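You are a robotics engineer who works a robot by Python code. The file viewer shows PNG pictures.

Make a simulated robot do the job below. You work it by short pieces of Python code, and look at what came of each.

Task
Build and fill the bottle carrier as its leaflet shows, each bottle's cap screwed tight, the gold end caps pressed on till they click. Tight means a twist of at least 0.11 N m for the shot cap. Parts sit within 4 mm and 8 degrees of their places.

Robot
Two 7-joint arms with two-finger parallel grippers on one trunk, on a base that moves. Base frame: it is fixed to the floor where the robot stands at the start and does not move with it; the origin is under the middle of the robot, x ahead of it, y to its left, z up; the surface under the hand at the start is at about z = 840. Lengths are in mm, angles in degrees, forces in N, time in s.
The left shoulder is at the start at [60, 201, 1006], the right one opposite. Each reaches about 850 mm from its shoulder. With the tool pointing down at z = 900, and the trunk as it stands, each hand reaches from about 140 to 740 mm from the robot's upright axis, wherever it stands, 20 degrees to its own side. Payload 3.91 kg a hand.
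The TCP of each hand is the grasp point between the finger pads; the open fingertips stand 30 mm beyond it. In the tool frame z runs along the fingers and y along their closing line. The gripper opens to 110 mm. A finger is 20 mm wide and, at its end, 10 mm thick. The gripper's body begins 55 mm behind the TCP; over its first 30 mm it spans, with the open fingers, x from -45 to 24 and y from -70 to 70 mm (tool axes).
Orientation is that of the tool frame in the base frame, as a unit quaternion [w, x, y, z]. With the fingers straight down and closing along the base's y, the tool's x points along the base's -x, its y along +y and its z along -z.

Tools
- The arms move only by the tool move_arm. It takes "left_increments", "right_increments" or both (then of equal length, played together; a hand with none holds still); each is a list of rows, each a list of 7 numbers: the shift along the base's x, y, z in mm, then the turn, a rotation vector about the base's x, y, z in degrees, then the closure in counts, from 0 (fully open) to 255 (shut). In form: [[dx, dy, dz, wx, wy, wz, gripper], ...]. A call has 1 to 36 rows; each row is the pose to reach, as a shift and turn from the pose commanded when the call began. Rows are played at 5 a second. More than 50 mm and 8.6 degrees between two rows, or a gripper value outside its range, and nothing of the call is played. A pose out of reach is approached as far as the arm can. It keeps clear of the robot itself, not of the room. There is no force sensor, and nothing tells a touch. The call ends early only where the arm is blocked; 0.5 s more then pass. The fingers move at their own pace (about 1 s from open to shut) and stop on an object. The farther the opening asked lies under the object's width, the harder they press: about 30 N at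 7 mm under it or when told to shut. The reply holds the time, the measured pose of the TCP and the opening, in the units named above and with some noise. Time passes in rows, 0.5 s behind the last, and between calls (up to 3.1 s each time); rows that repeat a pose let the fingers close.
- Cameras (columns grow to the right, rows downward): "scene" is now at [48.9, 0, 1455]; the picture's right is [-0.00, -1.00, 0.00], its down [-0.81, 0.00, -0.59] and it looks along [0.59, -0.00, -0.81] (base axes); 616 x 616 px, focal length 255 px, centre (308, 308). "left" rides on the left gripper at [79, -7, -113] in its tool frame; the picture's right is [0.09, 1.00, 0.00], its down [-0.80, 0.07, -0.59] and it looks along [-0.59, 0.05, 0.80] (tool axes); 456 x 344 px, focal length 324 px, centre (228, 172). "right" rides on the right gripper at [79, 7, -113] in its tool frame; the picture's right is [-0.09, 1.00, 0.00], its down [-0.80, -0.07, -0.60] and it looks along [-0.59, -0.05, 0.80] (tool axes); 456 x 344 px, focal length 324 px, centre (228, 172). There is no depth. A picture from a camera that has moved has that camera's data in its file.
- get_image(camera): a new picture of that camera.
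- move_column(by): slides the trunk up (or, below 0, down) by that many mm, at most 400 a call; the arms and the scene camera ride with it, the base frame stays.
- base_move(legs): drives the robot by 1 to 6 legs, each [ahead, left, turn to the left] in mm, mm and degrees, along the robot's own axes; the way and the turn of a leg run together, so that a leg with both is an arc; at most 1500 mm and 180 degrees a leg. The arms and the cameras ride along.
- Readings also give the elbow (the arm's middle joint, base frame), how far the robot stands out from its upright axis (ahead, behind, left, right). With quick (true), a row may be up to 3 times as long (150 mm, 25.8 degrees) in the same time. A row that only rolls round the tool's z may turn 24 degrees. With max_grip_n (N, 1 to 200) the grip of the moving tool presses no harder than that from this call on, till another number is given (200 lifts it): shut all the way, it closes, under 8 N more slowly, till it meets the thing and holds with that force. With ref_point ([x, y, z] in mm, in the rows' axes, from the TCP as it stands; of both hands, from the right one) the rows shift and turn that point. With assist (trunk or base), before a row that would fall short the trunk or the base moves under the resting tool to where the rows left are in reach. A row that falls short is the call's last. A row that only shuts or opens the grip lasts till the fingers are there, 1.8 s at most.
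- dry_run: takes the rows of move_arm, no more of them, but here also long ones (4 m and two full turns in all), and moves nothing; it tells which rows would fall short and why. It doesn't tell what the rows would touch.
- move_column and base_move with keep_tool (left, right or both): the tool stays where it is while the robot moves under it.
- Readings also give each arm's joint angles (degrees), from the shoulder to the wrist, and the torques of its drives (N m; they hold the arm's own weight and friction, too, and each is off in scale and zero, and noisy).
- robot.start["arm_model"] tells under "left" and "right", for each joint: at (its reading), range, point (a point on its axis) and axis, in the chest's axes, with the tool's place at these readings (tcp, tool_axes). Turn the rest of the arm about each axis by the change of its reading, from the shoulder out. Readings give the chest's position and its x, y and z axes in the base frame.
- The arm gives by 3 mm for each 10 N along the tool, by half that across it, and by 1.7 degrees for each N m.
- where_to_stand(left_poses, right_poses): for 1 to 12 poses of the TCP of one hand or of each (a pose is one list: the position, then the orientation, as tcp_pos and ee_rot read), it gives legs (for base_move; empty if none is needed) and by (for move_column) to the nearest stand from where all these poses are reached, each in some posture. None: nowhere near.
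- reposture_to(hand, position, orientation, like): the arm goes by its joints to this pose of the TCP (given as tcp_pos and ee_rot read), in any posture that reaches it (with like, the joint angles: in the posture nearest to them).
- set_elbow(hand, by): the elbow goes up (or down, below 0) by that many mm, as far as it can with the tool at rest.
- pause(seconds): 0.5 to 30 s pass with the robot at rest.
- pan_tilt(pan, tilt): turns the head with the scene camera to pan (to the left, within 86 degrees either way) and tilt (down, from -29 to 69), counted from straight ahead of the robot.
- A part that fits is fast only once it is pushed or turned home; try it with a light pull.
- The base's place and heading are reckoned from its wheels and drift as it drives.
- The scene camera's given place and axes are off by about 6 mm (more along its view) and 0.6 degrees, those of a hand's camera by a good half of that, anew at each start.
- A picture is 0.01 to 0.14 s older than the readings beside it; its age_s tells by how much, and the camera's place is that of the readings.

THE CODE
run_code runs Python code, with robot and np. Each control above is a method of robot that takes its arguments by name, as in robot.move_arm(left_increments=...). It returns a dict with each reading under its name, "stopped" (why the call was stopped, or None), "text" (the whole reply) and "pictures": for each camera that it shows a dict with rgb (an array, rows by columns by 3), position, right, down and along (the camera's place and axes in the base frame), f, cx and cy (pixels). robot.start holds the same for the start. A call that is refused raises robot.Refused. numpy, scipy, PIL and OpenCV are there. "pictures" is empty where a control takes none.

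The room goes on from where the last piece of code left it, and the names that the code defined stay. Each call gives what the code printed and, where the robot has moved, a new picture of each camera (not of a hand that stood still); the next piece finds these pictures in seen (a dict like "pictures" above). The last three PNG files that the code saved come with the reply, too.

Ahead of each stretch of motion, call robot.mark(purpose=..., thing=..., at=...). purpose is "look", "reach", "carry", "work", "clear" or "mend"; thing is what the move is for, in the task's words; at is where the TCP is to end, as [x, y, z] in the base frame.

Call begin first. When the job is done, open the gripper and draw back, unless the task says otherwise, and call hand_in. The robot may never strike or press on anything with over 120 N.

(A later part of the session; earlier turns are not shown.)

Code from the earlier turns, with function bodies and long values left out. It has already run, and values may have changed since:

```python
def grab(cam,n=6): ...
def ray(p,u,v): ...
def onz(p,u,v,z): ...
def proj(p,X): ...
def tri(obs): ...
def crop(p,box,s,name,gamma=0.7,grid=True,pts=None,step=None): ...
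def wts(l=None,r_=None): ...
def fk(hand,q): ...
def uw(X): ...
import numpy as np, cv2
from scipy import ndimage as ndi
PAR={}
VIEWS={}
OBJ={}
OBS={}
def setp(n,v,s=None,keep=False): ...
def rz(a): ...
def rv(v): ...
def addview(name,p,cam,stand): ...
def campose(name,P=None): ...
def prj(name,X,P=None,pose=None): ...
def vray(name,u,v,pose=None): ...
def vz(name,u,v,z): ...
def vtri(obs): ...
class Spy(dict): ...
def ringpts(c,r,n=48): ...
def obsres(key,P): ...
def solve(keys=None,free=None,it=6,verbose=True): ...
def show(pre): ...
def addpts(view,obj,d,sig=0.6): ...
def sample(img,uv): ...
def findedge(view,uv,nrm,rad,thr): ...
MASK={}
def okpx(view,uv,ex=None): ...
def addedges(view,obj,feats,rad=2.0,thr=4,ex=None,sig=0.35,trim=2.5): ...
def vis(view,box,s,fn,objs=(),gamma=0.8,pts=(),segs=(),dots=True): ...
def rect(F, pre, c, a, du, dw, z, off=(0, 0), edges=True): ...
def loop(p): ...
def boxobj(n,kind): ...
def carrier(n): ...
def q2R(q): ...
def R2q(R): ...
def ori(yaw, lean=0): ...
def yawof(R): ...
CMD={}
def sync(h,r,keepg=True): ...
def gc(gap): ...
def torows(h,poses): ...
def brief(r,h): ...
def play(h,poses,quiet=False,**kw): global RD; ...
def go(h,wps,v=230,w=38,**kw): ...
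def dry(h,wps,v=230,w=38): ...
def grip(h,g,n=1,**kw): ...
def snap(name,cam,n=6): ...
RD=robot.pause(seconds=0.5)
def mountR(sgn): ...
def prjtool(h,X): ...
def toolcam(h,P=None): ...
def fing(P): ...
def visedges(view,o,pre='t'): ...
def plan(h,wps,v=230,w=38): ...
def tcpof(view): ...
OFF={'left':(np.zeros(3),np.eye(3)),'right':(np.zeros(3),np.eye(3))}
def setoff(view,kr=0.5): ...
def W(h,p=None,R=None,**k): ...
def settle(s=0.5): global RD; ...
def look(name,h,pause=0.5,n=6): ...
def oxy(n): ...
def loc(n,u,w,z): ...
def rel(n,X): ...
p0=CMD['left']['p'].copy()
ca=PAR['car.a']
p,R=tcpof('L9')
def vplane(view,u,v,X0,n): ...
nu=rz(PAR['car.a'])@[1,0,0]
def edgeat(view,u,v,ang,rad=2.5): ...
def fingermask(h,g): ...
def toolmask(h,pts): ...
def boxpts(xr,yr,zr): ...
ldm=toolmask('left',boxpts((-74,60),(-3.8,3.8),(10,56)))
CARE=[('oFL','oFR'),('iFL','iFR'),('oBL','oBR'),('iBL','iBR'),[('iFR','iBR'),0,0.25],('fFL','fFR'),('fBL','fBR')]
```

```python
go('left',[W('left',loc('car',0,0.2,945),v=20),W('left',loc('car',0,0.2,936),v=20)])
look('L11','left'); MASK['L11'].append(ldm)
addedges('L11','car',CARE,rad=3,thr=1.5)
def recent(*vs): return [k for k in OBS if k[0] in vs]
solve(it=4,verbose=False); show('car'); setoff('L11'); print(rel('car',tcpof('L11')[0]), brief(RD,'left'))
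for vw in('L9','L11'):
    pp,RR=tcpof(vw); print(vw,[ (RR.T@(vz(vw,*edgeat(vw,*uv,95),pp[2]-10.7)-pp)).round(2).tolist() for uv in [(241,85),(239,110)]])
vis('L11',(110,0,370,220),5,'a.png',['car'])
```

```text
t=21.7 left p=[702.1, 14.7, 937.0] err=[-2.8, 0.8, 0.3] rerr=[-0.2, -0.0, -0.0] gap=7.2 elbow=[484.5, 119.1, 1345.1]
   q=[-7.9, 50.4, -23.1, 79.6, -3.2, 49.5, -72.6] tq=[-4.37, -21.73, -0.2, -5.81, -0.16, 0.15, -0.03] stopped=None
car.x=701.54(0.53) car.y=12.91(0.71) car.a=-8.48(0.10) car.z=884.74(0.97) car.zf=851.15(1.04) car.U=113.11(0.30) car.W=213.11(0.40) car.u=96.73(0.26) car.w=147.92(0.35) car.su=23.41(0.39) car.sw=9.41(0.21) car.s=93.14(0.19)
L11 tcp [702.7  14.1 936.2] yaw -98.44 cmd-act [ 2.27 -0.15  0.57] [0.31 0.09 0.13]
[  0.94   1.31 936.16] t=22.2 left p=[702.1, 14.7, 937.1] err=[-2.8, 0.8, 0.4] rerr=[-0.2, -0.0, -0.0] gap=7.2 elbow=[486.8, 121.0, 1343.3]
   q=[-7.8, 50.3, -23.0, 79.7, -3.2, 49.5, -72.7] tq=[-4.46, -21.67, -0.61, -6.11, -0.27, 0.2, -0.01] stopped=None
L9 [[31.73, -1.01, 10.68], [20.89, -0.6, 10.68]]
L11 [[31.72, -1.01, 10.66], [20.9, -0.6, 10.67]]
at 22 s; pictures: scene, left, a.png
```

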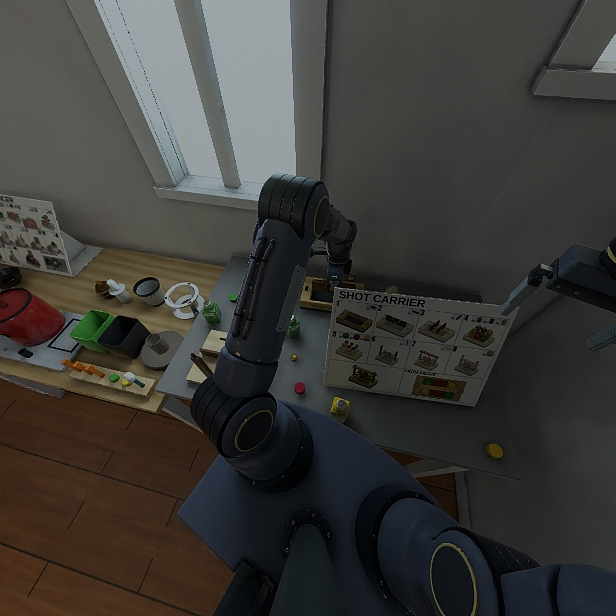

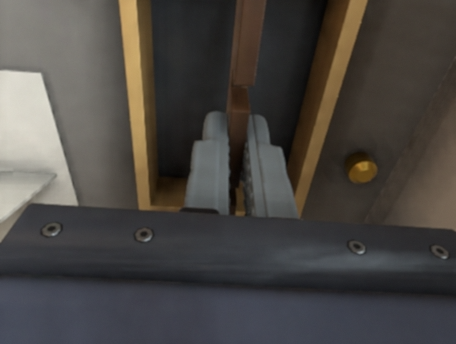

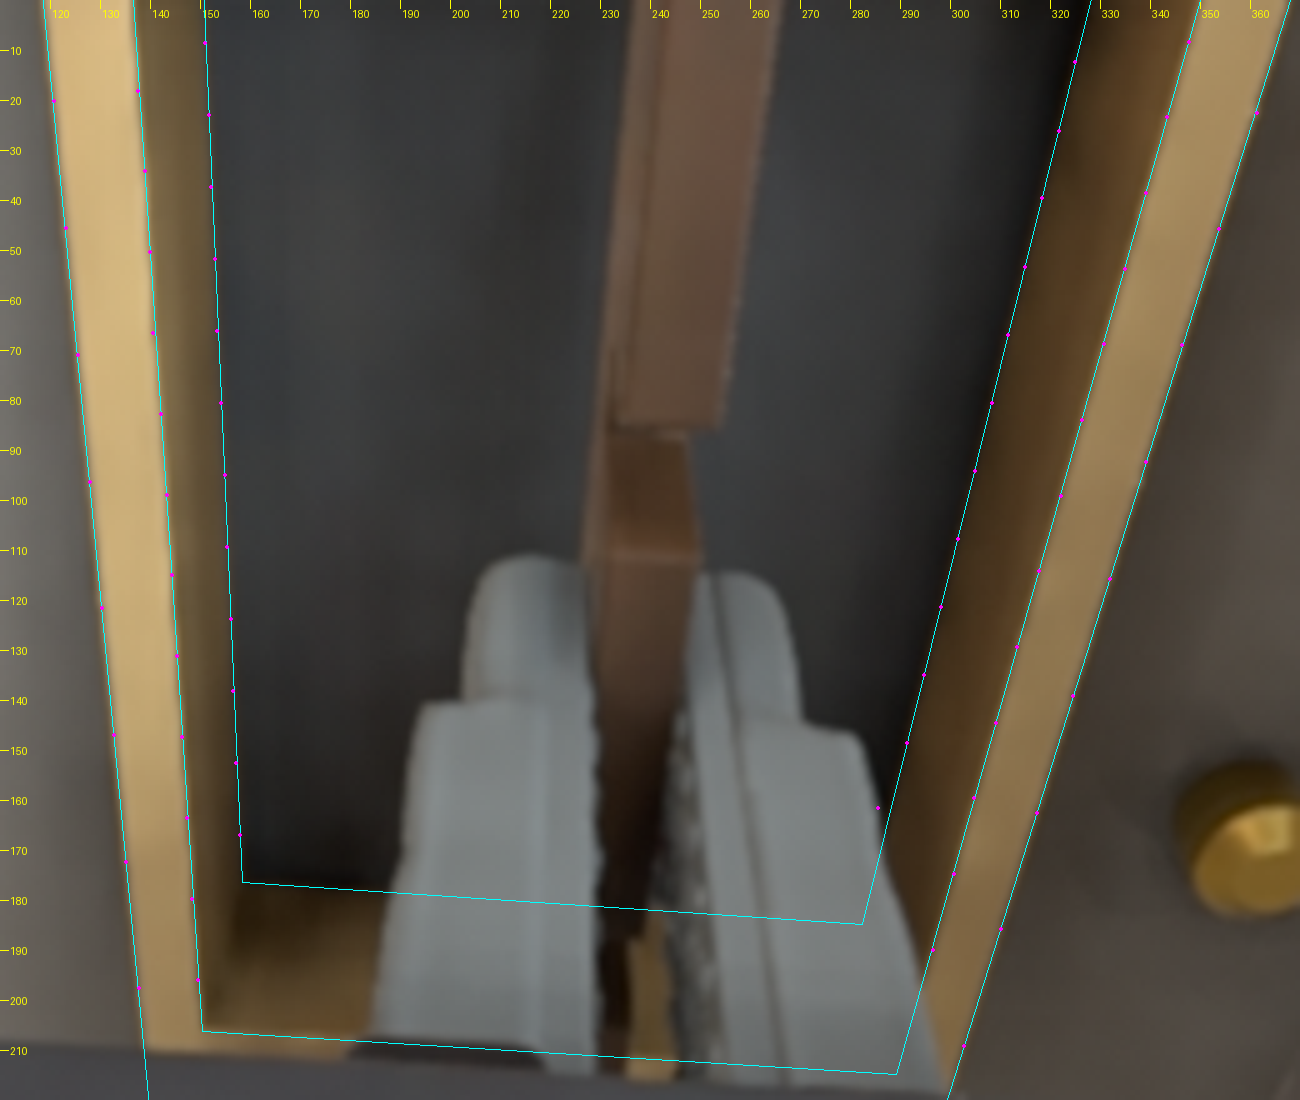

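```python
snap('S11','scene',12)
p,R=tcpof('L11')
def toolsegs(p,R,xr,yr,zr):
    B=np.array(boxpts(xr,yr,zr),float)@R.T+p
    return [[B[i],B[j]] for i in range(8) for j in range(i) if bin(i^j).count('1')==1]
vis('S11',(290,260,360,320),14,'a.png',gamma=0.6)
vis('S11',(290,260,360,320),14,'b.png',['car'],gamma=0.6,segs=toolsegs(p,R,(-73.5,73.5),(-3.6,3.6),(10.7,55.7)))
```

```text
at 22 s; pictures: a.png, b.png
```

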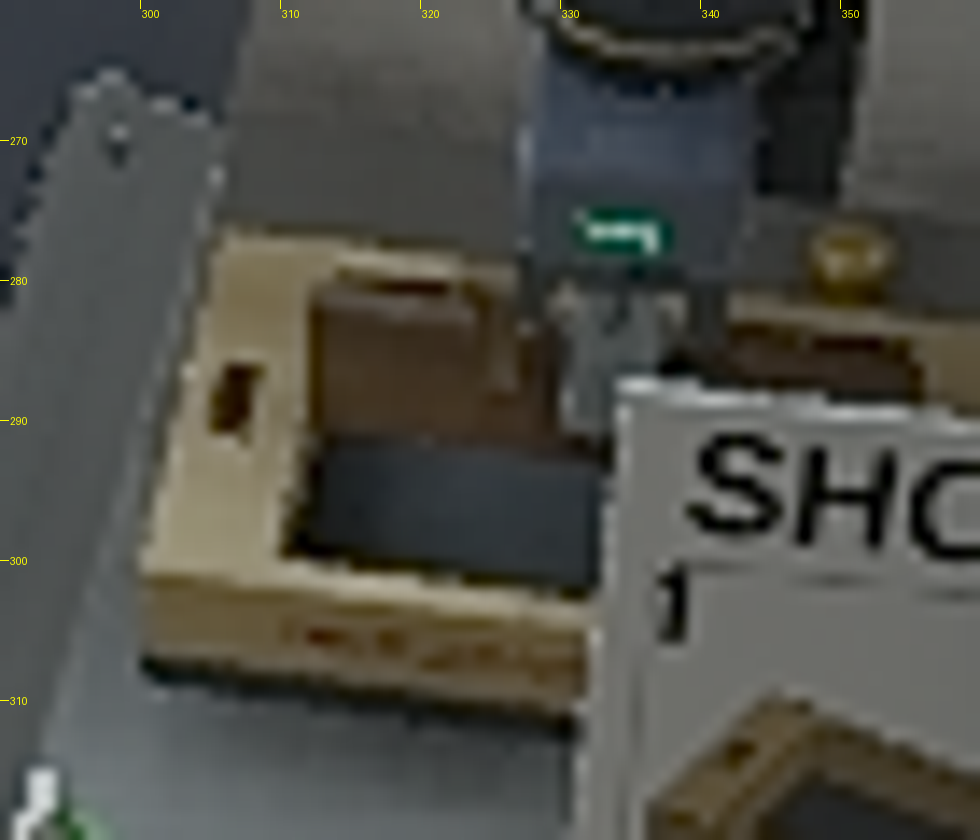

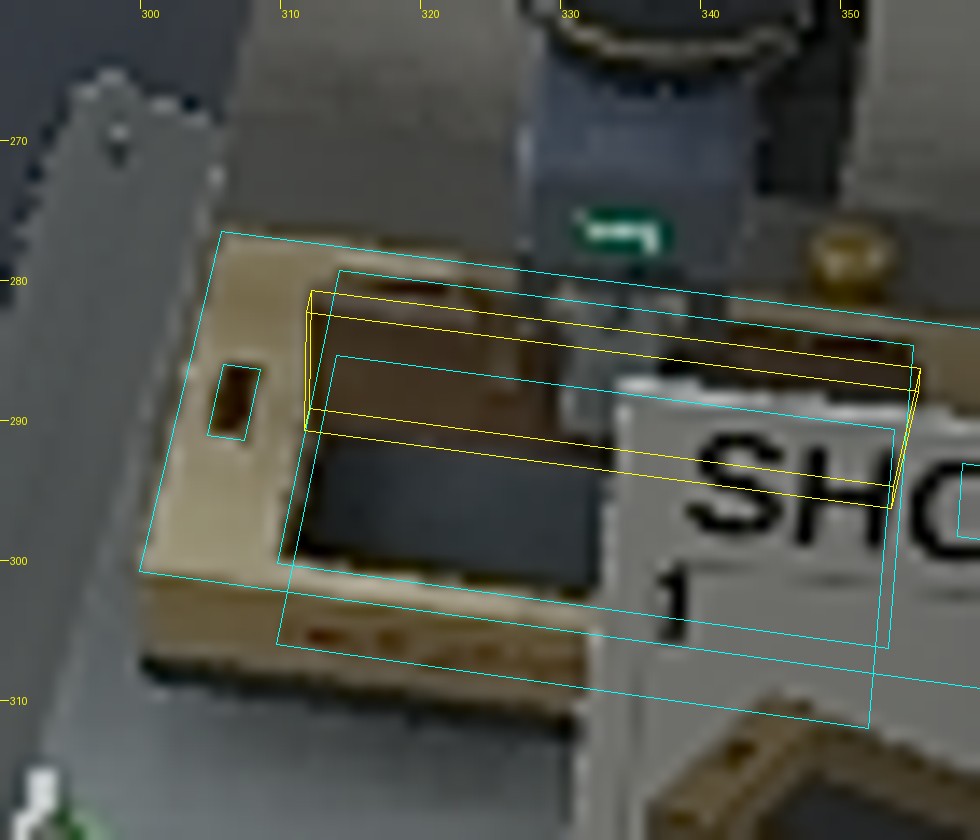

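```python
go('left',[W('left',loc('car',0.3,0.6,911),v=40)])
look('L12','left'); MASK['L12'].append(ldm)
addedges('L12','car',CARE,rad=3,thr=1.5)
solve(it=4,verbose=False); show('car'); setoff('L12'); print(rel('car',tcpof('L12')[0]), brief(RD,'left'))
def notch(vw):
    pp,RR=tcpof(vw); print(vw,[ (RR.T@(vz(vw,*edgeat(vw,*uv,95,4),pp[2]-10.7)-pp)).round(2).tolist() for uv in [(241,85),(239,110)]])
notch('L12')
vis('L12',(90,0,390,220),4.5,'a.png',['car'])
```

```text
t=23.5 left p=[703.5, 15.9, 911.8] err=[-0.7, 2.6, 0.2] rerr=[-0.2, -0.0, -0.0] gap=7.2 elbow=[488.7, 113.8, 1332.6]
   q=[-6.5, 53.1, -22.5, 79.5, -3.1, 46.8, -72.6] tq=[-5.03, -21.68, 0.26, -5.98, -0.05, 0.06, -0.04] stopped=None
car.x=701.31(0.50) car.y=13.07(0.70) car.a=-8.51(0.10) car.z=884.89(0.94) car.zf=851.47(1.00) car.U=113.02(0.29) car.W=213.01(0.39) car.u=96.68(0.25) car.w=147.86(0.35) car.su=23.39(0.39) car.sw=9.41(0.21) car.s=93.10(0.18)
L12 tcp [702.7  12.8 911.6] yaw -98.37 cmd-act [ 1.51  0.47 -0.04] [0.16 0.16 0.06]
[  1.4   -0.02 911.61] t=24.0 left p=[703.4, 16.0, 911.7] err=[-0.8, 2.7, 0.1] rerr=[-0.1, 0.1, -0.0] gap=7.2 elbow=[488.7, 113.8, 1332.6]
   q=[-6.5, 53.1, -22.5, 79.5, -3.1, 46.8, -72.7] tq=[-5.37, -21.88, 0.05, -6.23, -0.06, 0.13, -0.01] stopped=None
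L12 [[31.8, -1.02, 10.75], [20.83, -0.6, 10.73]]
at 24 s; pictures: scene, left, a.png
```

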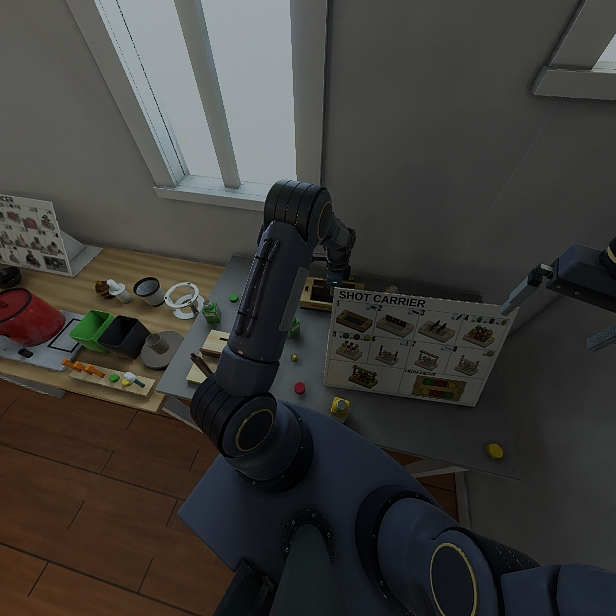

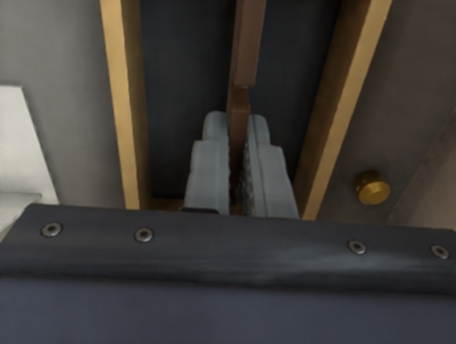

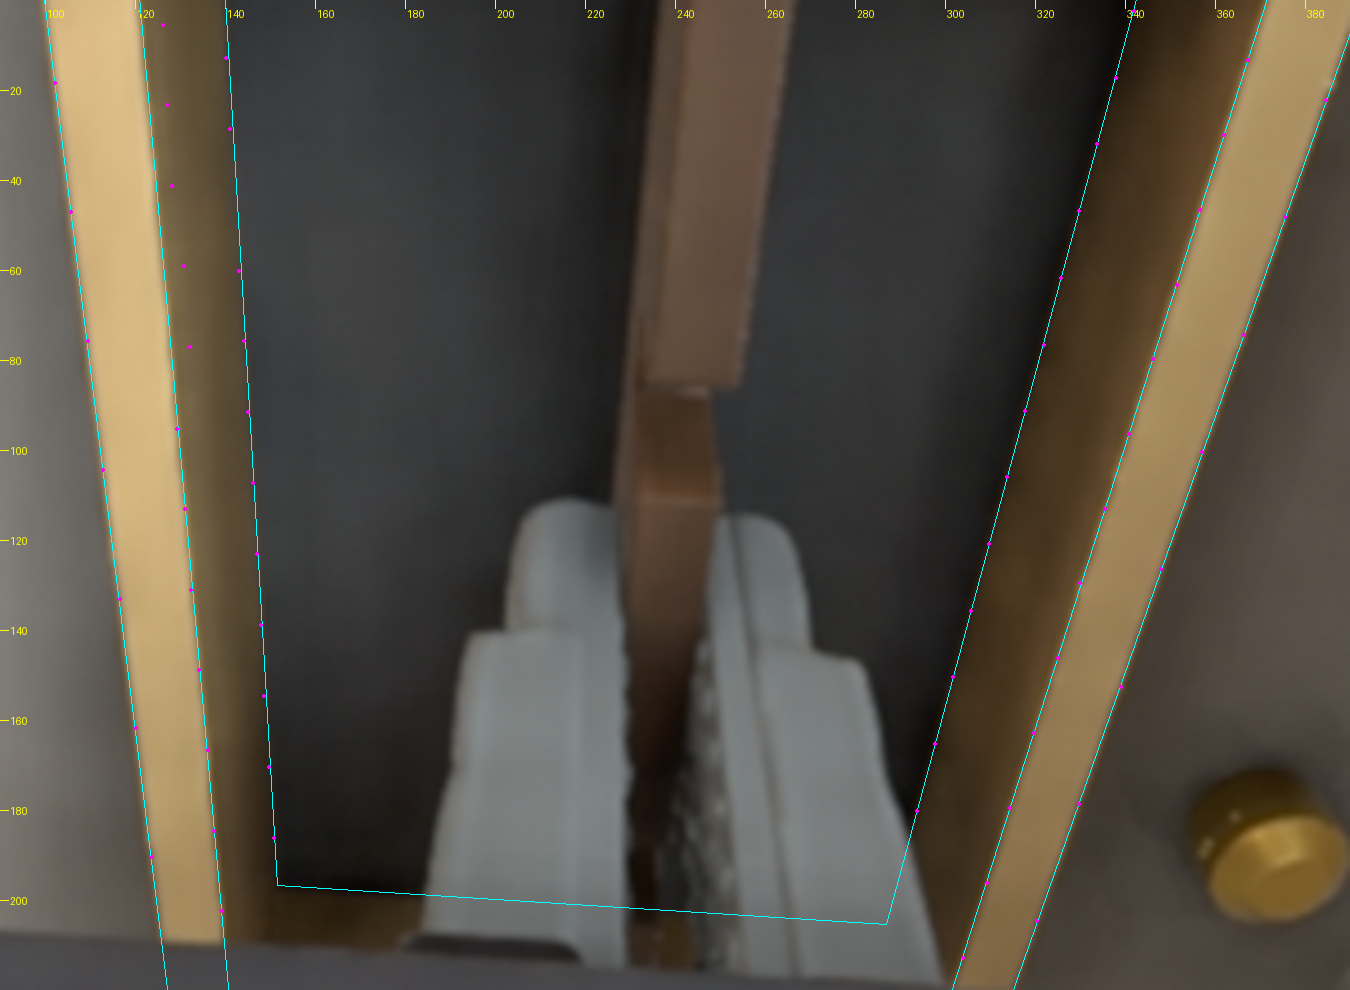

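```python
go('left',[W('left',loc('car',0,0,910),v=10),W('left',loc('car',0,0,903),v=20)])
look('L13','left'); MASK['L13'].append(ldm)
addedges('L13','car',CARE,rad=3.5,thr=1.5)
solve(it=4,verbose=False); p,R=tcpof('L13'); print(rel('car',p),yawof(R),R[:,2], brief(RD,'left'))
notch('L13')
```

```text
t=25.0 left p=[700.6, 14.9, 907.4] err=[-2.2, 1.4, 4.4] rerr=[-0.4, -0.3, 0.0] gap=7.2 elbow=[496.2, 115.9, 1330.0]
   q=[-6.4, 53.5, -22.4, 80.1, -3.1, 45.6, -72.5] tq=[-4.9, -18.47, -0.28, -5.07, -0.14, 0.3, 0.07] stopped=None
[ -0.8   -0.44 905.81] -98.40774642645448 [ 0. -0. -1.] t=25.5 left p=[700.7, 14.9, 907.4] err=[-2.1, 1.4, 4.4] rerr=[-0.2, -0.2, -0.0] gap=7.2 elbow=[496.2, 115.9, 1330.0]
   q=[-6.4, 53.5, -22.3, 80.0, -3.1, 45.8, -72.5] tq=[-4.83, -19.06, 0.01, -4.89, -0.07, 0.17, 0.0] stopped=None
L13 [[31.85, -1.03, 10.71], [20.88, -0.61, 10.71]]
at 26 s; pictures: scene, left
```

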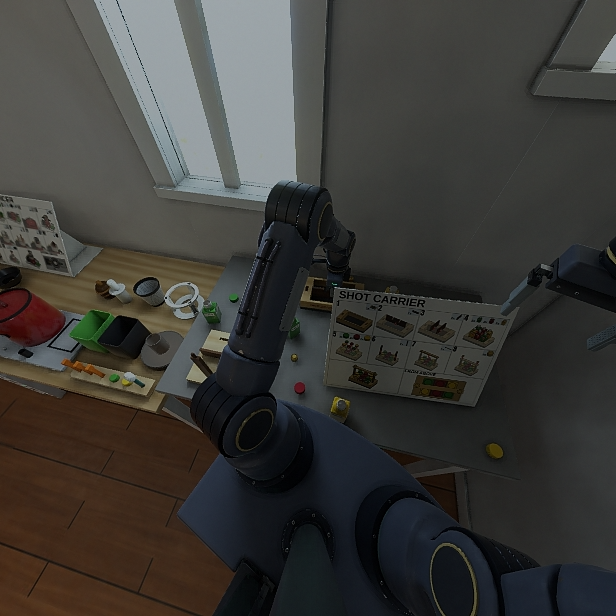

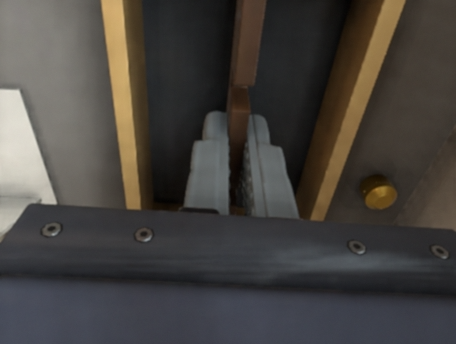

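```python
def cdgrasp(n,side):
    R=ori(PAR[n+'.a']+90*side,12); tip=loc(n,0,28*side,PAR[n+'.z']-18); return tip-30*R[:,2],R
tg,Rg=cdgrasp('c1',-1)
OFF['left']=(np.array([2.3,0.6,0.3]),OFF['left'][1])
p0=CMD['left']['p'].copy()
wp=[dict(p=p0+[0,0,70],v=150),dict(p=p0+[-30,25,110]),W('left',tg+[40,-10,100],Rg),W('left',tg+[0,0,55],v=150)]
dry('left',wp+[W('left',tg),W('left',tg+[0,0,90]),W('left',[730,0,980],ori(-8.5,12)),W('left',[730,0,900])])
robot.mark(purpose="clear",thing="long divider",at=(p0+[0,0,70]).tolist())
play('left',[(p0+[0,0,2],CMD['left']['R'],255),(p0+[0,0,2],CMD['left']['R'],gc(32))])
robot.mark(purpose="reach",thing="cross divider",at=tg.tolist())
go('left',wp)
look('L14','left'); snap('S14','scene')
vis('L14',(0,0,456,230),3,'a.png',['rack','c1','c2','p1'])
vis('S14',(260,250,380,330),10,'b.png',gamma=0.6)
```

```text
31 rows: every row is in reach
t=26.4 left p=[699.5, 15.8, 904.9] err=[-3.3, 2.3, -0.1] rerr=[-0.1, -0.1, -0.0] gap=32.1 elbow=[496.2, 115.9, 1330.0]
   q=[-6.4, 53.4, -22.4, 80.4, -3.1, 45.5, -72.5] tq=[-5.22, -21.05, 0.17, -6.45, -0.03, 0.18, -0.02] stopped=None
t=29.4 left p=[434.1, 230.9, 957.4] err=[-1.5, 2.1, 2.1] rerr=[-0.0, 0.0, -0.0] gap=32.1 elbow=[344.4, 247.4, 1454.7]
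   q=[-27.0, 13.1, -48.5, 146.9, -52.8, 27.0, -41.9] tq=[-1.9, -4.35, 0.41, -2.21, -0.06, 0.32, -0.05] stopped=None
at 30 s; pictures: scene, left, a.png, b.png
```

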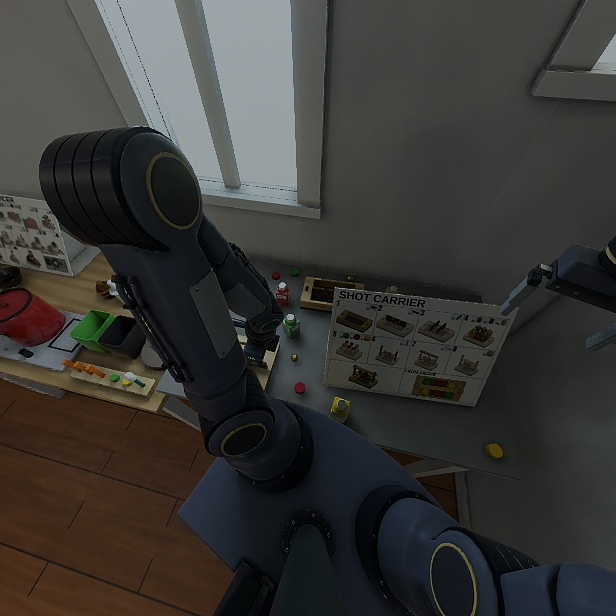

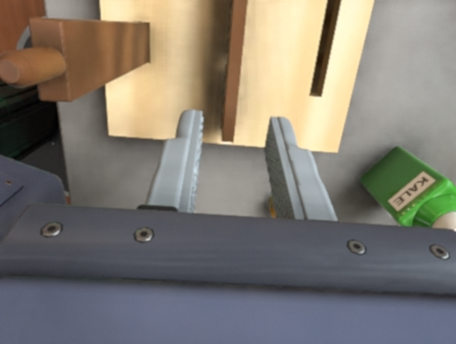

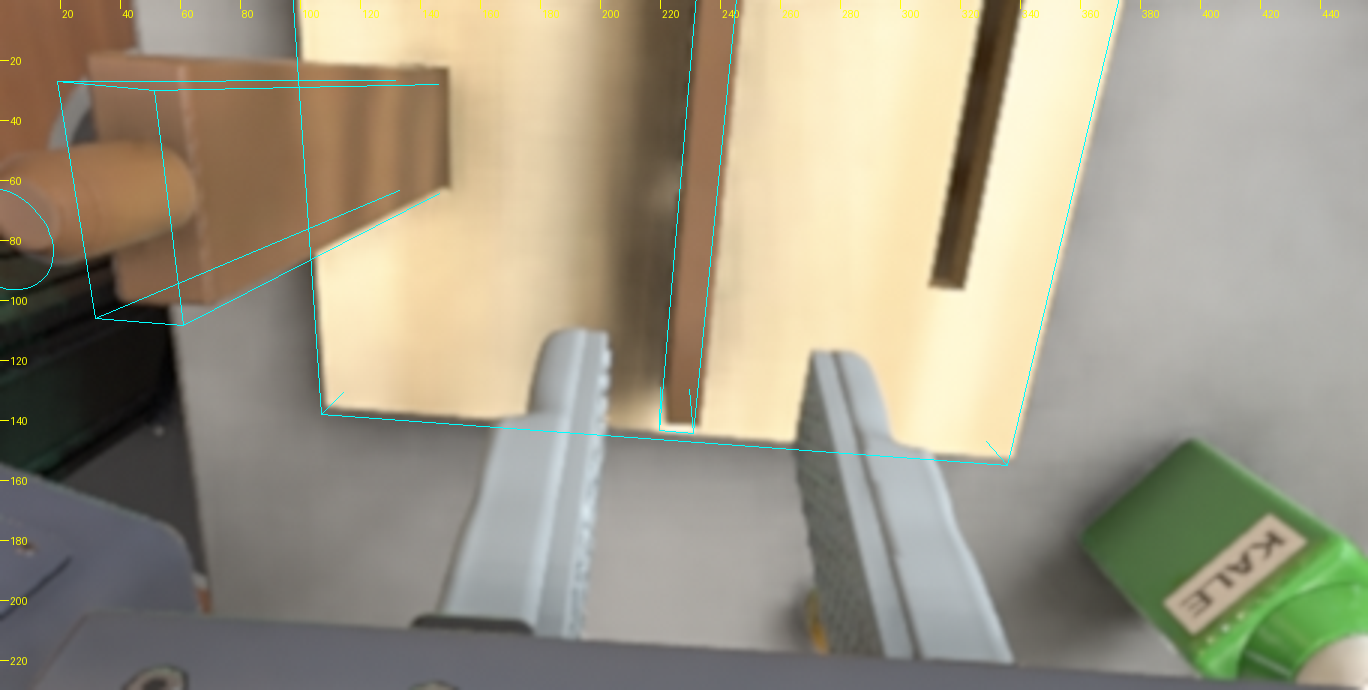

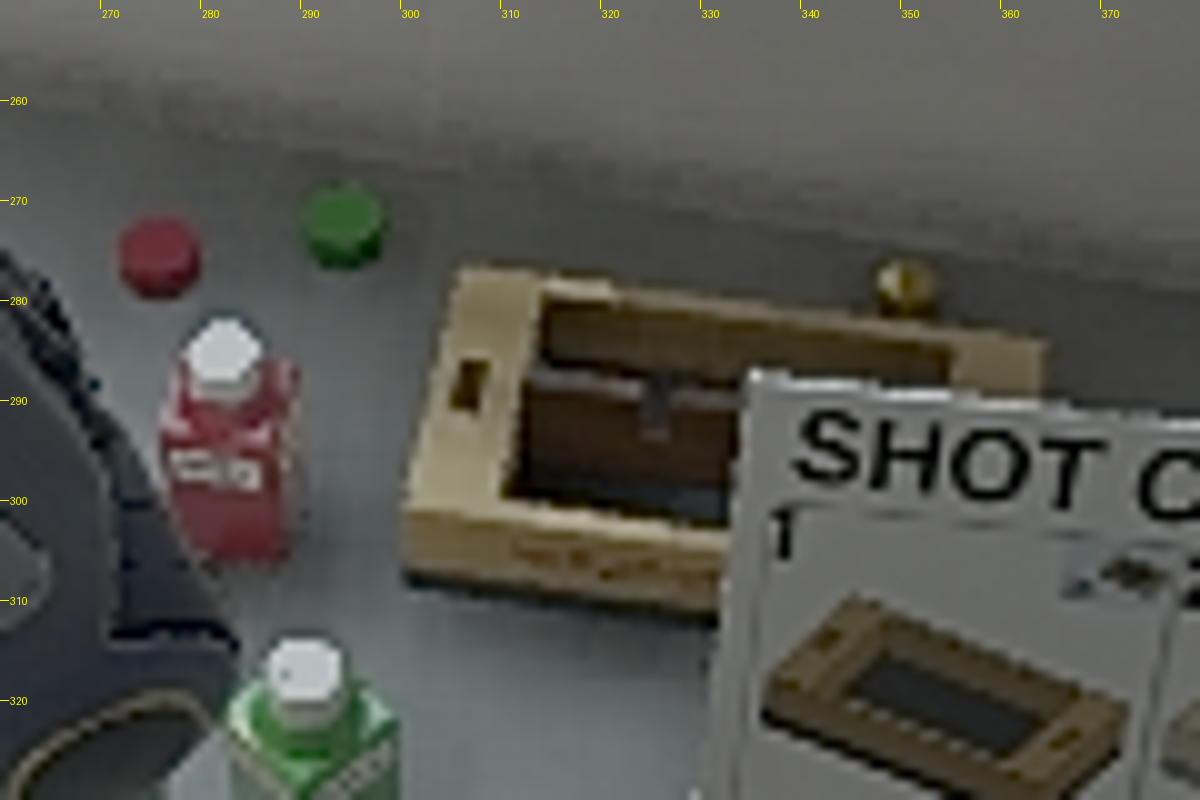

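```python
def findedge(view,uv,nrm,rad,thr):
    V=VIEWS[view]
    if 'spl' not in V: V['spl']=[ndi.spline_filter(V['img'][...,c].astype(float),3,mode='nearest') for c in range(3)]
    s=np.arange(-rad-1,rad+1.01,0.125); tg=np.stack([nrm[:,1],-nrm[:,0]],1)
    G=uv[:,None,None,:]+s[None,:,None,None]*nrm[:,None,None,:]+np.array([-.8,0,.8])[None,None,:,None]*tg[:,None,None,:]
    I=np.stack([ndi.map_coordinates(c,[G[...,1]-.5,G[...,0]-.5],order=3,mode='nearest',prefilter=False) for c in V['spl']],-1).mean(2)
    D=ndi.gaussian_filter1d(I,4,axis=1,order=1,mode='nearest')*8; m=np.linalg.norm(D,axis=2); out=[]
    for i in range(len(uv)):
        pk=[j for j in range(8,len(s)-8) if m[i,j]>=m[i,j-1] and m[i,j]>m[i,j+1] and m[i,j]>max(thr,0.35*m[i].max())]
        if not pk: continue
        j=max(pk,key=lambda j:m[i,j]*np.exp(-.5*(s[j]/rad)**2))
        a,b,c=m[i,j-1:j+2]; o=.5*(a-c)/(a-2*b+c)
        out.append(uv[i]+(s[j]+o*.125)*nrm[i])
    return np.array(out).reshape(-1,2)
def fit(view,spec,rads=(4,2),thr=1.5,glob=True):
    for rad in rads:
        for o,ft in spec.items(): addedges(view,o,ft,rad=rad,thr=thr)
        solve([k for k in OBS if k[0]==view],free=lambda n:n.startswith(f'v.{view}.'),it=4,verbose=False)
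    if glob: solve(it=3,verbose=False)
    print(view,{k[1]:(len(obsres(k,PAR)),round(float(np.median(np.abs(obsres(k,PAR)))),2)) for k in OBS if k[0]==view and len(OBS[k])})
postm=[[0,10],[152,15],[152,66],[70,105],[0,105]]
MASK['L14'].append(postm)
fit('L14',dict(c1=[('tFL','tFR'),('tFR','tBR'),('tBR','tBL')],rack=[('tFR','tBR'),('tBR','tBL'),('tFL','tFR')]))
setoff('L14'); show('c1');show('cd');show('c.left')
tg,Rg=cdgrasp('c1',-1)
go('left',[W('left',tg,Rg,v=90)])
look('L15','left'); MASK['L15'].append([[0,0],[130,0],[130,150],[0,200]])
fit('L15',dict(c1=[('tFL','tFR'),('tFR','tBR'),('tBR','tBL')],rack=[('tFR','tBR'),('tBR','tBL')]))
setoff('L15'); p,R=tcpof('L15'); print(rel('c1',p),rel('c1',tg),yawof(R),PAR['c1.a'])
vis('L15',(0,0,456,230),3,'a.png',['rack','c1','c2'])
```

```text
L14 {'c1': (28, 0.22), 'rack': (16, 0.11)}
L14 tcp [434.6 227.9 956.7] yaw -101.56 cmd-act [ 0.94  0.91 -1.44] [ 0.07 -0.11  0.1 ]
c1.x=440.51(0.47) c1.y=262.04(0.54) c1.a=-11.50(0.15) c1.z=889.07(0.96)
cd.du=7.23(0.06) cd.dw=94.64(0.28)
c.left.0=0.10(0.07) c.left.1=0.29(0.07) c.left.2=0.10(0.08) c.left.3=-3.87(0.42) c.left.4=-0.14(0.49) c.left.5=-1.32(0.77)
t=31.5 left p=[435.0, 230.6, 899.7] err=[0.4, 1.2, 0.7] rerr=[0.0, 0.1, -0.1] gap=32.1 elbow=[416.4, 118.9, 1411.4]
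   q=[-24.5, 40.0, -55.1, 146.9, -59.6, -1.2, -31.2] tq=[-3.4, -9.07, -1.07, 0.78, 0.02, 0.22, 0.02] stopped=None
L15 {'c1': (28, 0.19), 'rack': (12, 0.16)}
L15 tcp [433.7 229.  900. ] yaw -101.57 cmd-act [ 0.96  0.39 -1.01] [ 0.05 -0.21  0.17]
[ -0.21 -34.02 899.98] [ -0.09 -34.53 900.42] -101.57181346427006 -11.49830050414559
at 32 s; pictures: scene, left, a.png
```

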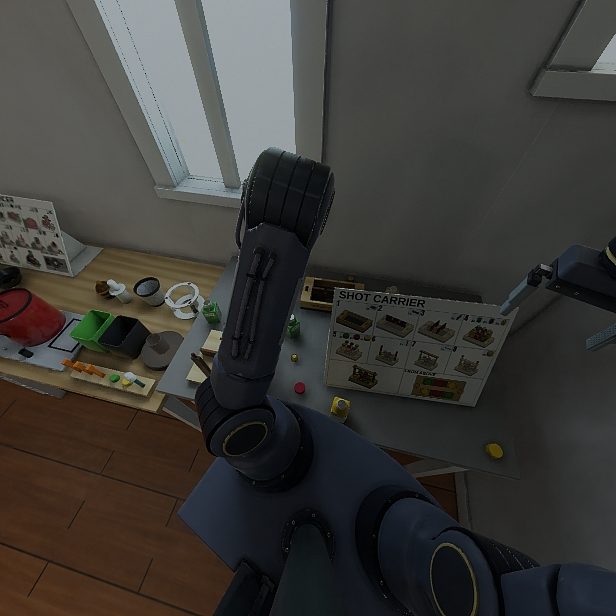

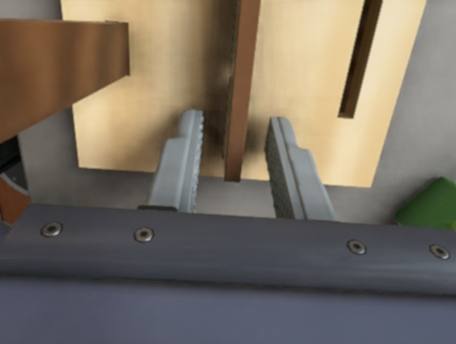

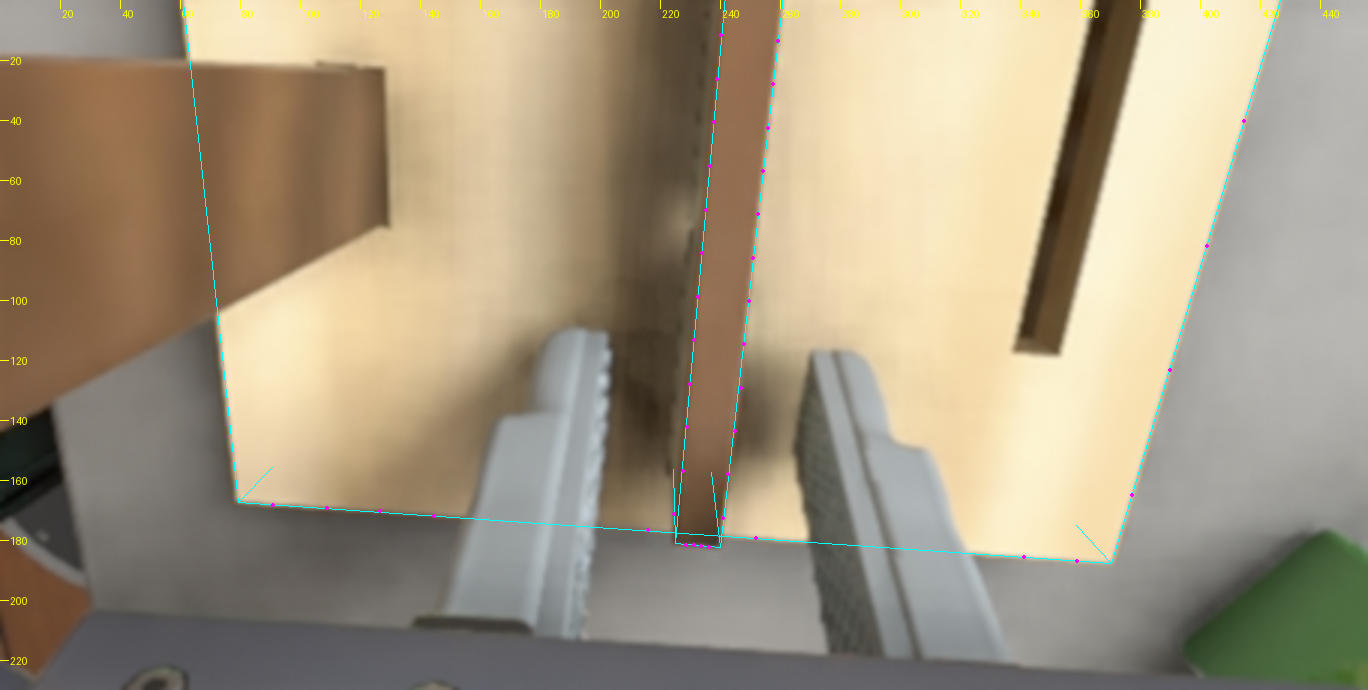

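```python
def hold(view,X):
    p,R=tcpof(view); r=R.T@(np.asarray(X)-p); print('held at',r); r[1]=0; return r
HP=hold('L15',loc('c1',0,0,PAR['c1.z']))
grip('left',255)
p0=CMD['left']['p'].copy(); ca=PAR['car.a']
Rp=ori(ca,12)
def place(X,R): return np.asarray(X)-R@HP
OFF['left']=(np.array([2.6,0.3,0.3]),OFF['left'][1])
tp=place(loc('car',-0.5,-26.7,954),Rp)
robot.mark(purpose="carry",thing="cross divider",at=(tp-[0,0,58]).tolist())
go('left',[dict(p=p0+[0,0,25],v=70),dict(p=p0+[15,-5,105],v=200),W('left',[600,130,1012],ori(-50,12)),W('left',tp+[-5,5,35],Rp),W('left',tp,v=150)])
look('L16','left'); snap('S16','scene')
vis('L16',(0,0,456,230),3,'a.png',['car'])
```

```text
held at [31.05  0.21 17.51]
t=32.9 left p=[434.9, 230.9, 899.4] err=[0.3, 1.5, 0.4] rerr=[0.0, 0.1, -0.1] gap=6.9 elbow=[414.8, 115.8, 1403.2]
   q=[-24.5, 40.2, -55.2, 146.9, -59.6, -1.3, -31.3] tq=[-3.24, -8.63, -0.95, 0.69, -0.04, 0.26, -0.01] stopped=None
t=37.2 left p=[731.6, -13.1, 966.4] err=[-1.5, 4.4, 1.4] rerr=[0.0, -0.2, -0.0] gap=6.9 elbow=[500.6, 67.0, 1295.5]
   q=[-10.2, 62.7, -36.6, 54.2, 15.1, 77.6, 8.7] tq=[-6.15, -24.78, -0.9, -7.1, -0.04, 0.25, -0.04] stopped=None
at 38 s; pictures: scene, left, a.png
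```

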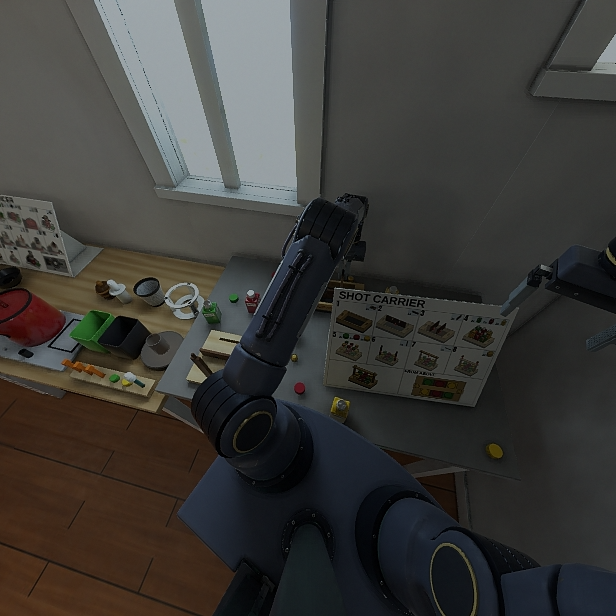

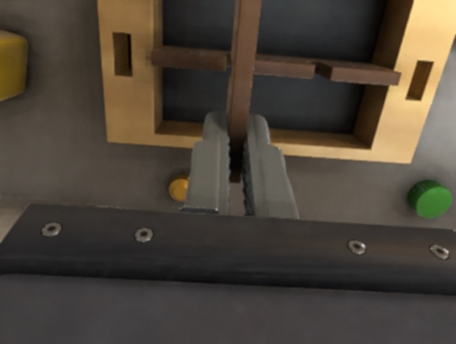

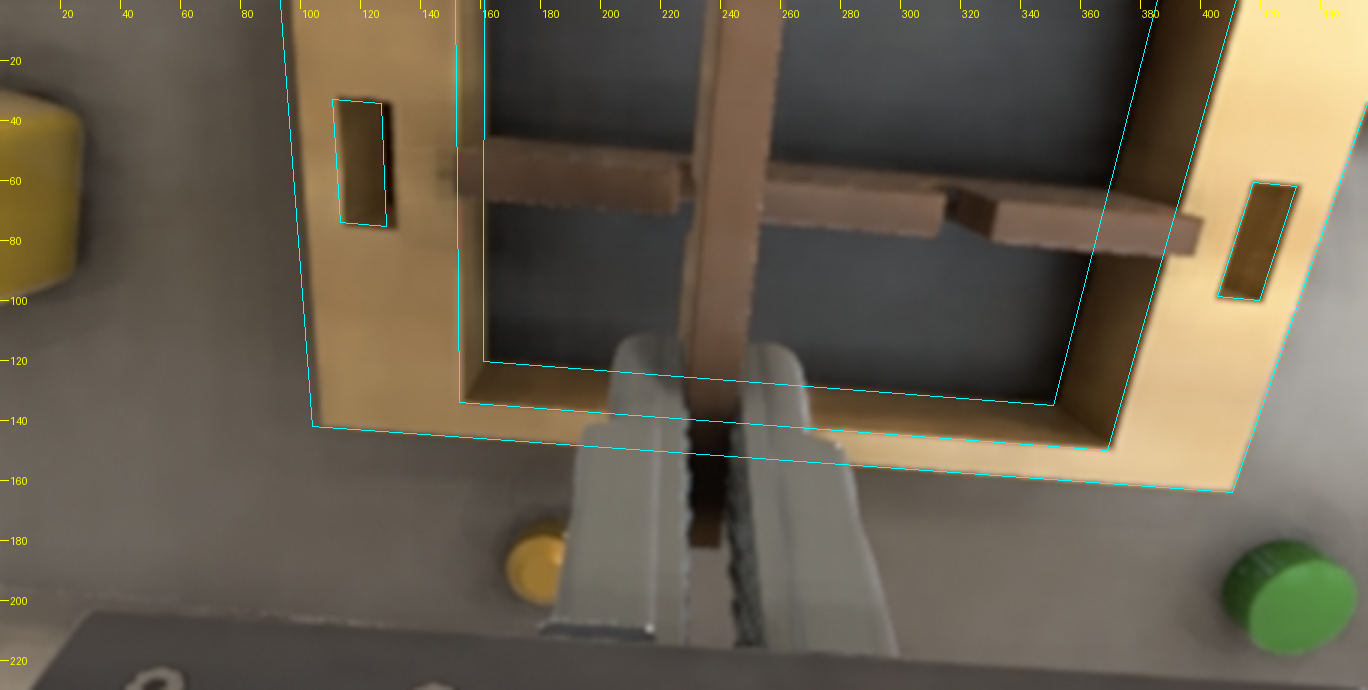

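```python
def ld2(P):
    F={};c=(P['ld2.x'],P['ld2.y']);a=P['ld2.a'];z=P['ld2.z']
    rect(F,'t',c,a,P['ld.du'],P['ld.dw'],z)
    for s,n in((1,'l'),(-1,'r')): rect(F,n,c,a,P['ld.du'],P['ld.nw'],z,(0,s*P['ld.n']))
    return F
OBJ['ld2']=ld2
X=loc('car',-0.8,-0.4,895.5)
setp('ld2.x',X[0],3);setp('ld2.y',X[1],3);setp('ld2.a',PAR['car.a'],1);setp('ld2.z',895.5,1.5);setp('ld.nw',10.6,0.3);setp('ld.n',26.3,0.2)
def heldmask(view,pts):
    return cv2.convexHull(prj(view,pts).astype(np.float32)).reshape(-1,2).tolist()
def cdpts(view):
    p,R=tcpof(view); X=p+R@HP; Z=R@np.linalg.inv(ori(0,12))
    return X+np.array(boxpts((-47.3,47.3),(-3.7,3.7),(0,-44)))@Z.T
def cdfit(view,extra=[]):
    MASK[view]=fingermask('left',7.2)+[heldmask(view,cdpts(view))]+extra
    ldmask=heldmask(view,[loc('ld2',u,w,z) for u in(-4,4) for w in(-74,74) for z in(851,896)])
    for rad in(4,2):
        addedges(view,'car',[('oFR','oBR'),('oBR','oBL'),('oBL','oFL'),('iFR','iBR'),('iBR','iBL'),('iBL','iFL')]+loop('l')+loop('r')+[('fBR','fBL'),('fBL','fFL'),('fFR','fBR')],rad=rad,thr=1.5,ex=[ldmask])
        addedges(view,'ld2',[[('tBR','tBL'),0,0.28],[('tBR','tBL'),0.37,0.63],[('tBR','tBL'),0.72,1],[('tFR','tFL'),0.72,1],('tFR','tBR'),('tFL','tBL'),('lFL','lBL'),('lFR','lBR'),('rFL','rBL'),('rFR','rBR')],rad=rad*.8,thr=1.5,trim=2)
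        solve([k for k in OBS if k[0]==view],free=lambda n:n.startswith(f'v.{view}.') or n.startswith('ld2'),it=4,verbose=False)
    solve(it=3,verbose=False); setoff(view); p,R=tcpof(view)
    print('cd in car',rel('car',p+R@HP),'in ld2',rel('ld2',p+R@HP),'ld2 in car',rel('car',loc('ld2',0,0,PAR['ld2.z'])),PAR['ld2.a'],PAR['car.a'],'yaw',yawof(R))
cdfit('L16'); show('car');show('ld')
vis('L16',(90,0,456,200),3.7,'a.png',['car','ld2'])
```

```text
L16 tcp [729.6 -15.5 965.7] yaw -8.62 cmd-act [ 3.5  -1.99 -0.69] [0.07 0.2  0.19]
cd in car [ -1.65 -25.1  954.81] in ld2 [ -1.02 -24.81 954.81] ld2 in car [ -0.75  -0.28 897.48] -8.257948556765834 -8.54533222826854 yaw -8.621007322675851
car.x=701.39(0.39) car.y=14.20(0.48) car.a=-8.55(0.09) car.z=884.90(0.78) car.zf=851.64(0.82) car.U=112.97(0.23) car.W=212.26(0.34) car.u=96.66(0.20) car.w=148.91(0.26) car.su=24.45(0.13) car.sw=10.21(0.10) car.s=93.05(0.15)
ld.x=510.18(0.40) ld.y=304.05(0.51) ld.a=-11.53(0.11) ld.z=888.38(0.88) ld.du=7.36(0.08) ld.dw=146.78(0.55) ld2.x=700.60(0.40) ld2.y=14.03(0.49) ld2.a=-8.26(0.12) ld2.z=897.48(0.90) ld.nw=10.47(0.15) ld.n=26.53(0.12)
at 38 s; pictures: a.png
```

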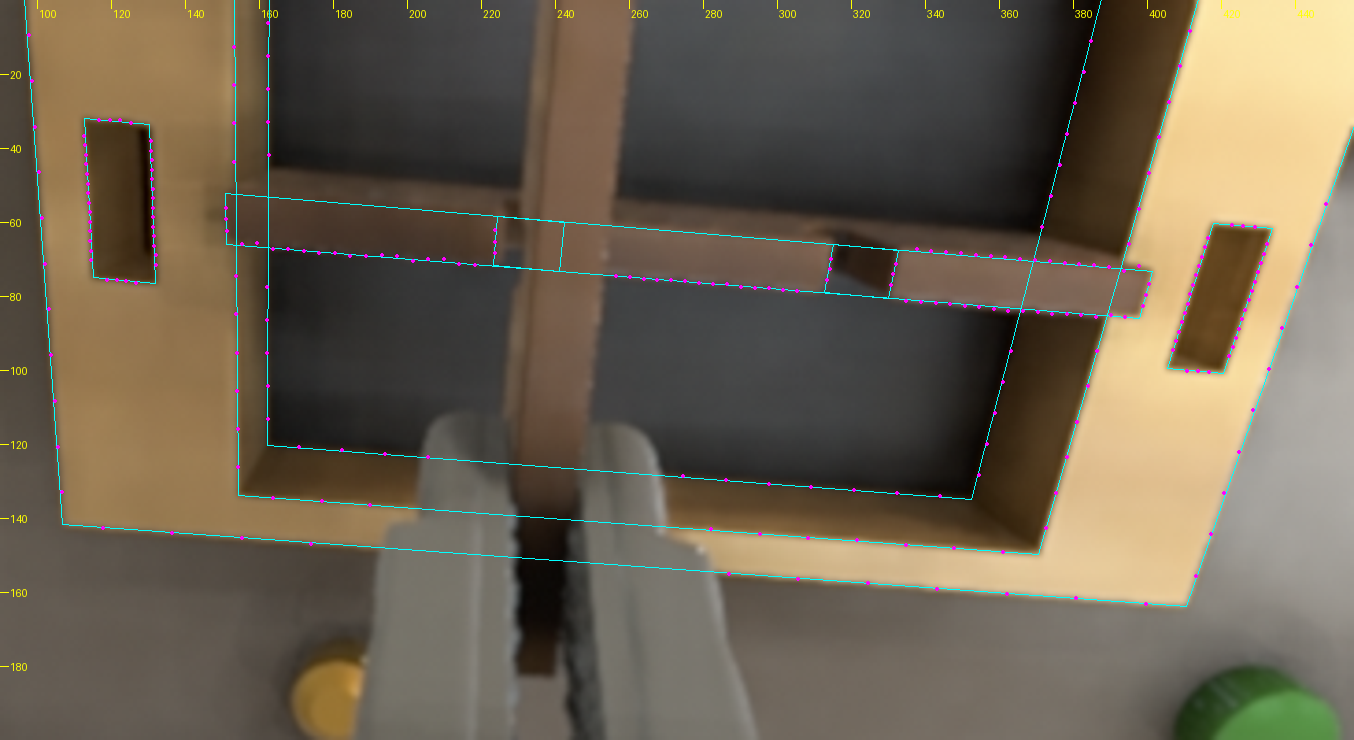

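```python
def nudge(h,d,gain=0.65,dz=0,v=40,frame='car'):
    d=rz(PAR[frame+'.a'])@np.array([d[0]*gain,d[1]*gain,0]); p=CMD[h]['p']
    return [dict(p=p+d+[0,0,dz*0.25],v=v),dict(p=p+d+[0,0,dz],v=v)]
go('left',nudge('left',(1.35,-1.7),dz=-10))
look('L17','left'); cdfit('L17')
```

```text
t=38.6 left p=[733.4, -18.9, 956.5] err=[-0.4, -0.2, 1.5] rerr=[0.0, -0.2, -0.1] gap=6.9 elbow=[499.6, 64.8, 1290.4]
   q=[-9.8, 64.1, -36.2, 53.2, 15.3, 77.1, 9.0] tq=[-5.88, -24.05, -0.95, -7.71, -0.01, 0.27, 0.01] stopped=None
L17 tcp [731.9 -18.9 955.4] yaw -8.64 cmd-act [ 1.9   0.23 -0.48] [0.05 0.05 0.21]
cd in car [  0.73 -28.6  944.69] in ld2 [  1.64 -28.33 944.69] ld2 in car [ -1.17  -0.28 897.61] -7.98345707713271 -8.519884425654789 yaw -8.637469554919008
at 39 s; pictures: scene, left
```

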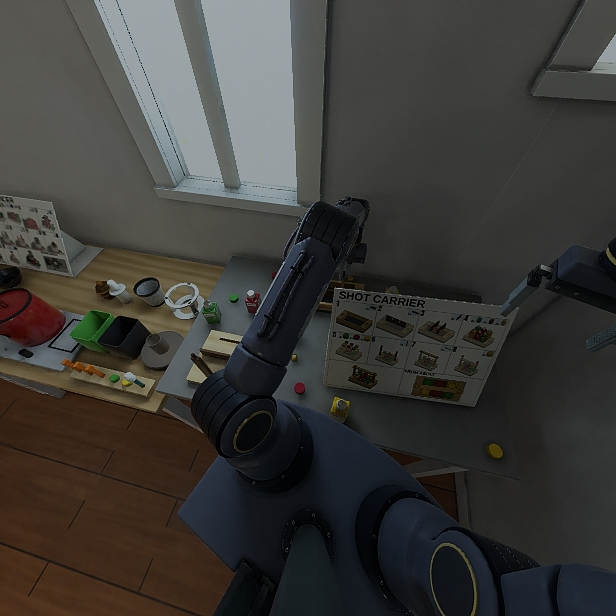

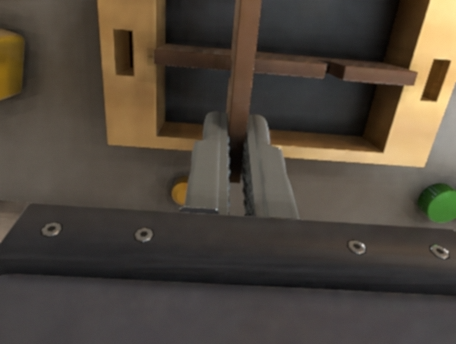

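```python
go('left',nudge('left',(-0.9,1.6),gain=0.9,dz=-5.5,v=10))
look('L18','left'); cdfit('L18')
def cdend(vw):
    p,R=tcpof(vw); X=p+R@HP; Z=R@np.linalg.inv(ori(0,12)); E=X+Z@[47.3,0,0]; uv=prj(vw,E); print('end px pred',uv,'seen',edgeat(vw,*uv,92,4))
cdend('L16');cdend('L18')
vis('L18',(90,0,456,200),3.7,'a.png',['car','ld2'])
```

```text
t=40.5 left p=[731.3, -15.3, 949.4] err=[-1.9, 1.8, -0.1] rerr=[0.0, -0.2, -0.1] gap=6.9 elbow=[501.7, 65.8, 1285.1]
   q=[-9.6, 64.3, -36.1, 54.1, 15.3, 76.1, 8.8] tq=[-6.02, -23.89, -0.88, -6.97, -0.01, 0.25, 0.02] stopped=None
L18 tcp [730.6 -17.2 949.1] yaw -8.62 cmd-act [2.57 0.04 0.32] [0.03 0.08 0.19]
cd in car [ -0.97 -27.39 938.38] in ld2 [ -0.06 -27.07 938.38] ld2 in car [ -1.2   -0.32 897.64] -7.87578724361612 -8.497965340471465 yaw -8.622406643736127
end px pred [232.04 182.03] seen [232.02 182.66]
end px pred [232.04 182.03] seen [232.02 182.65]
at 41 s; pictures: scene, left, a.png
```

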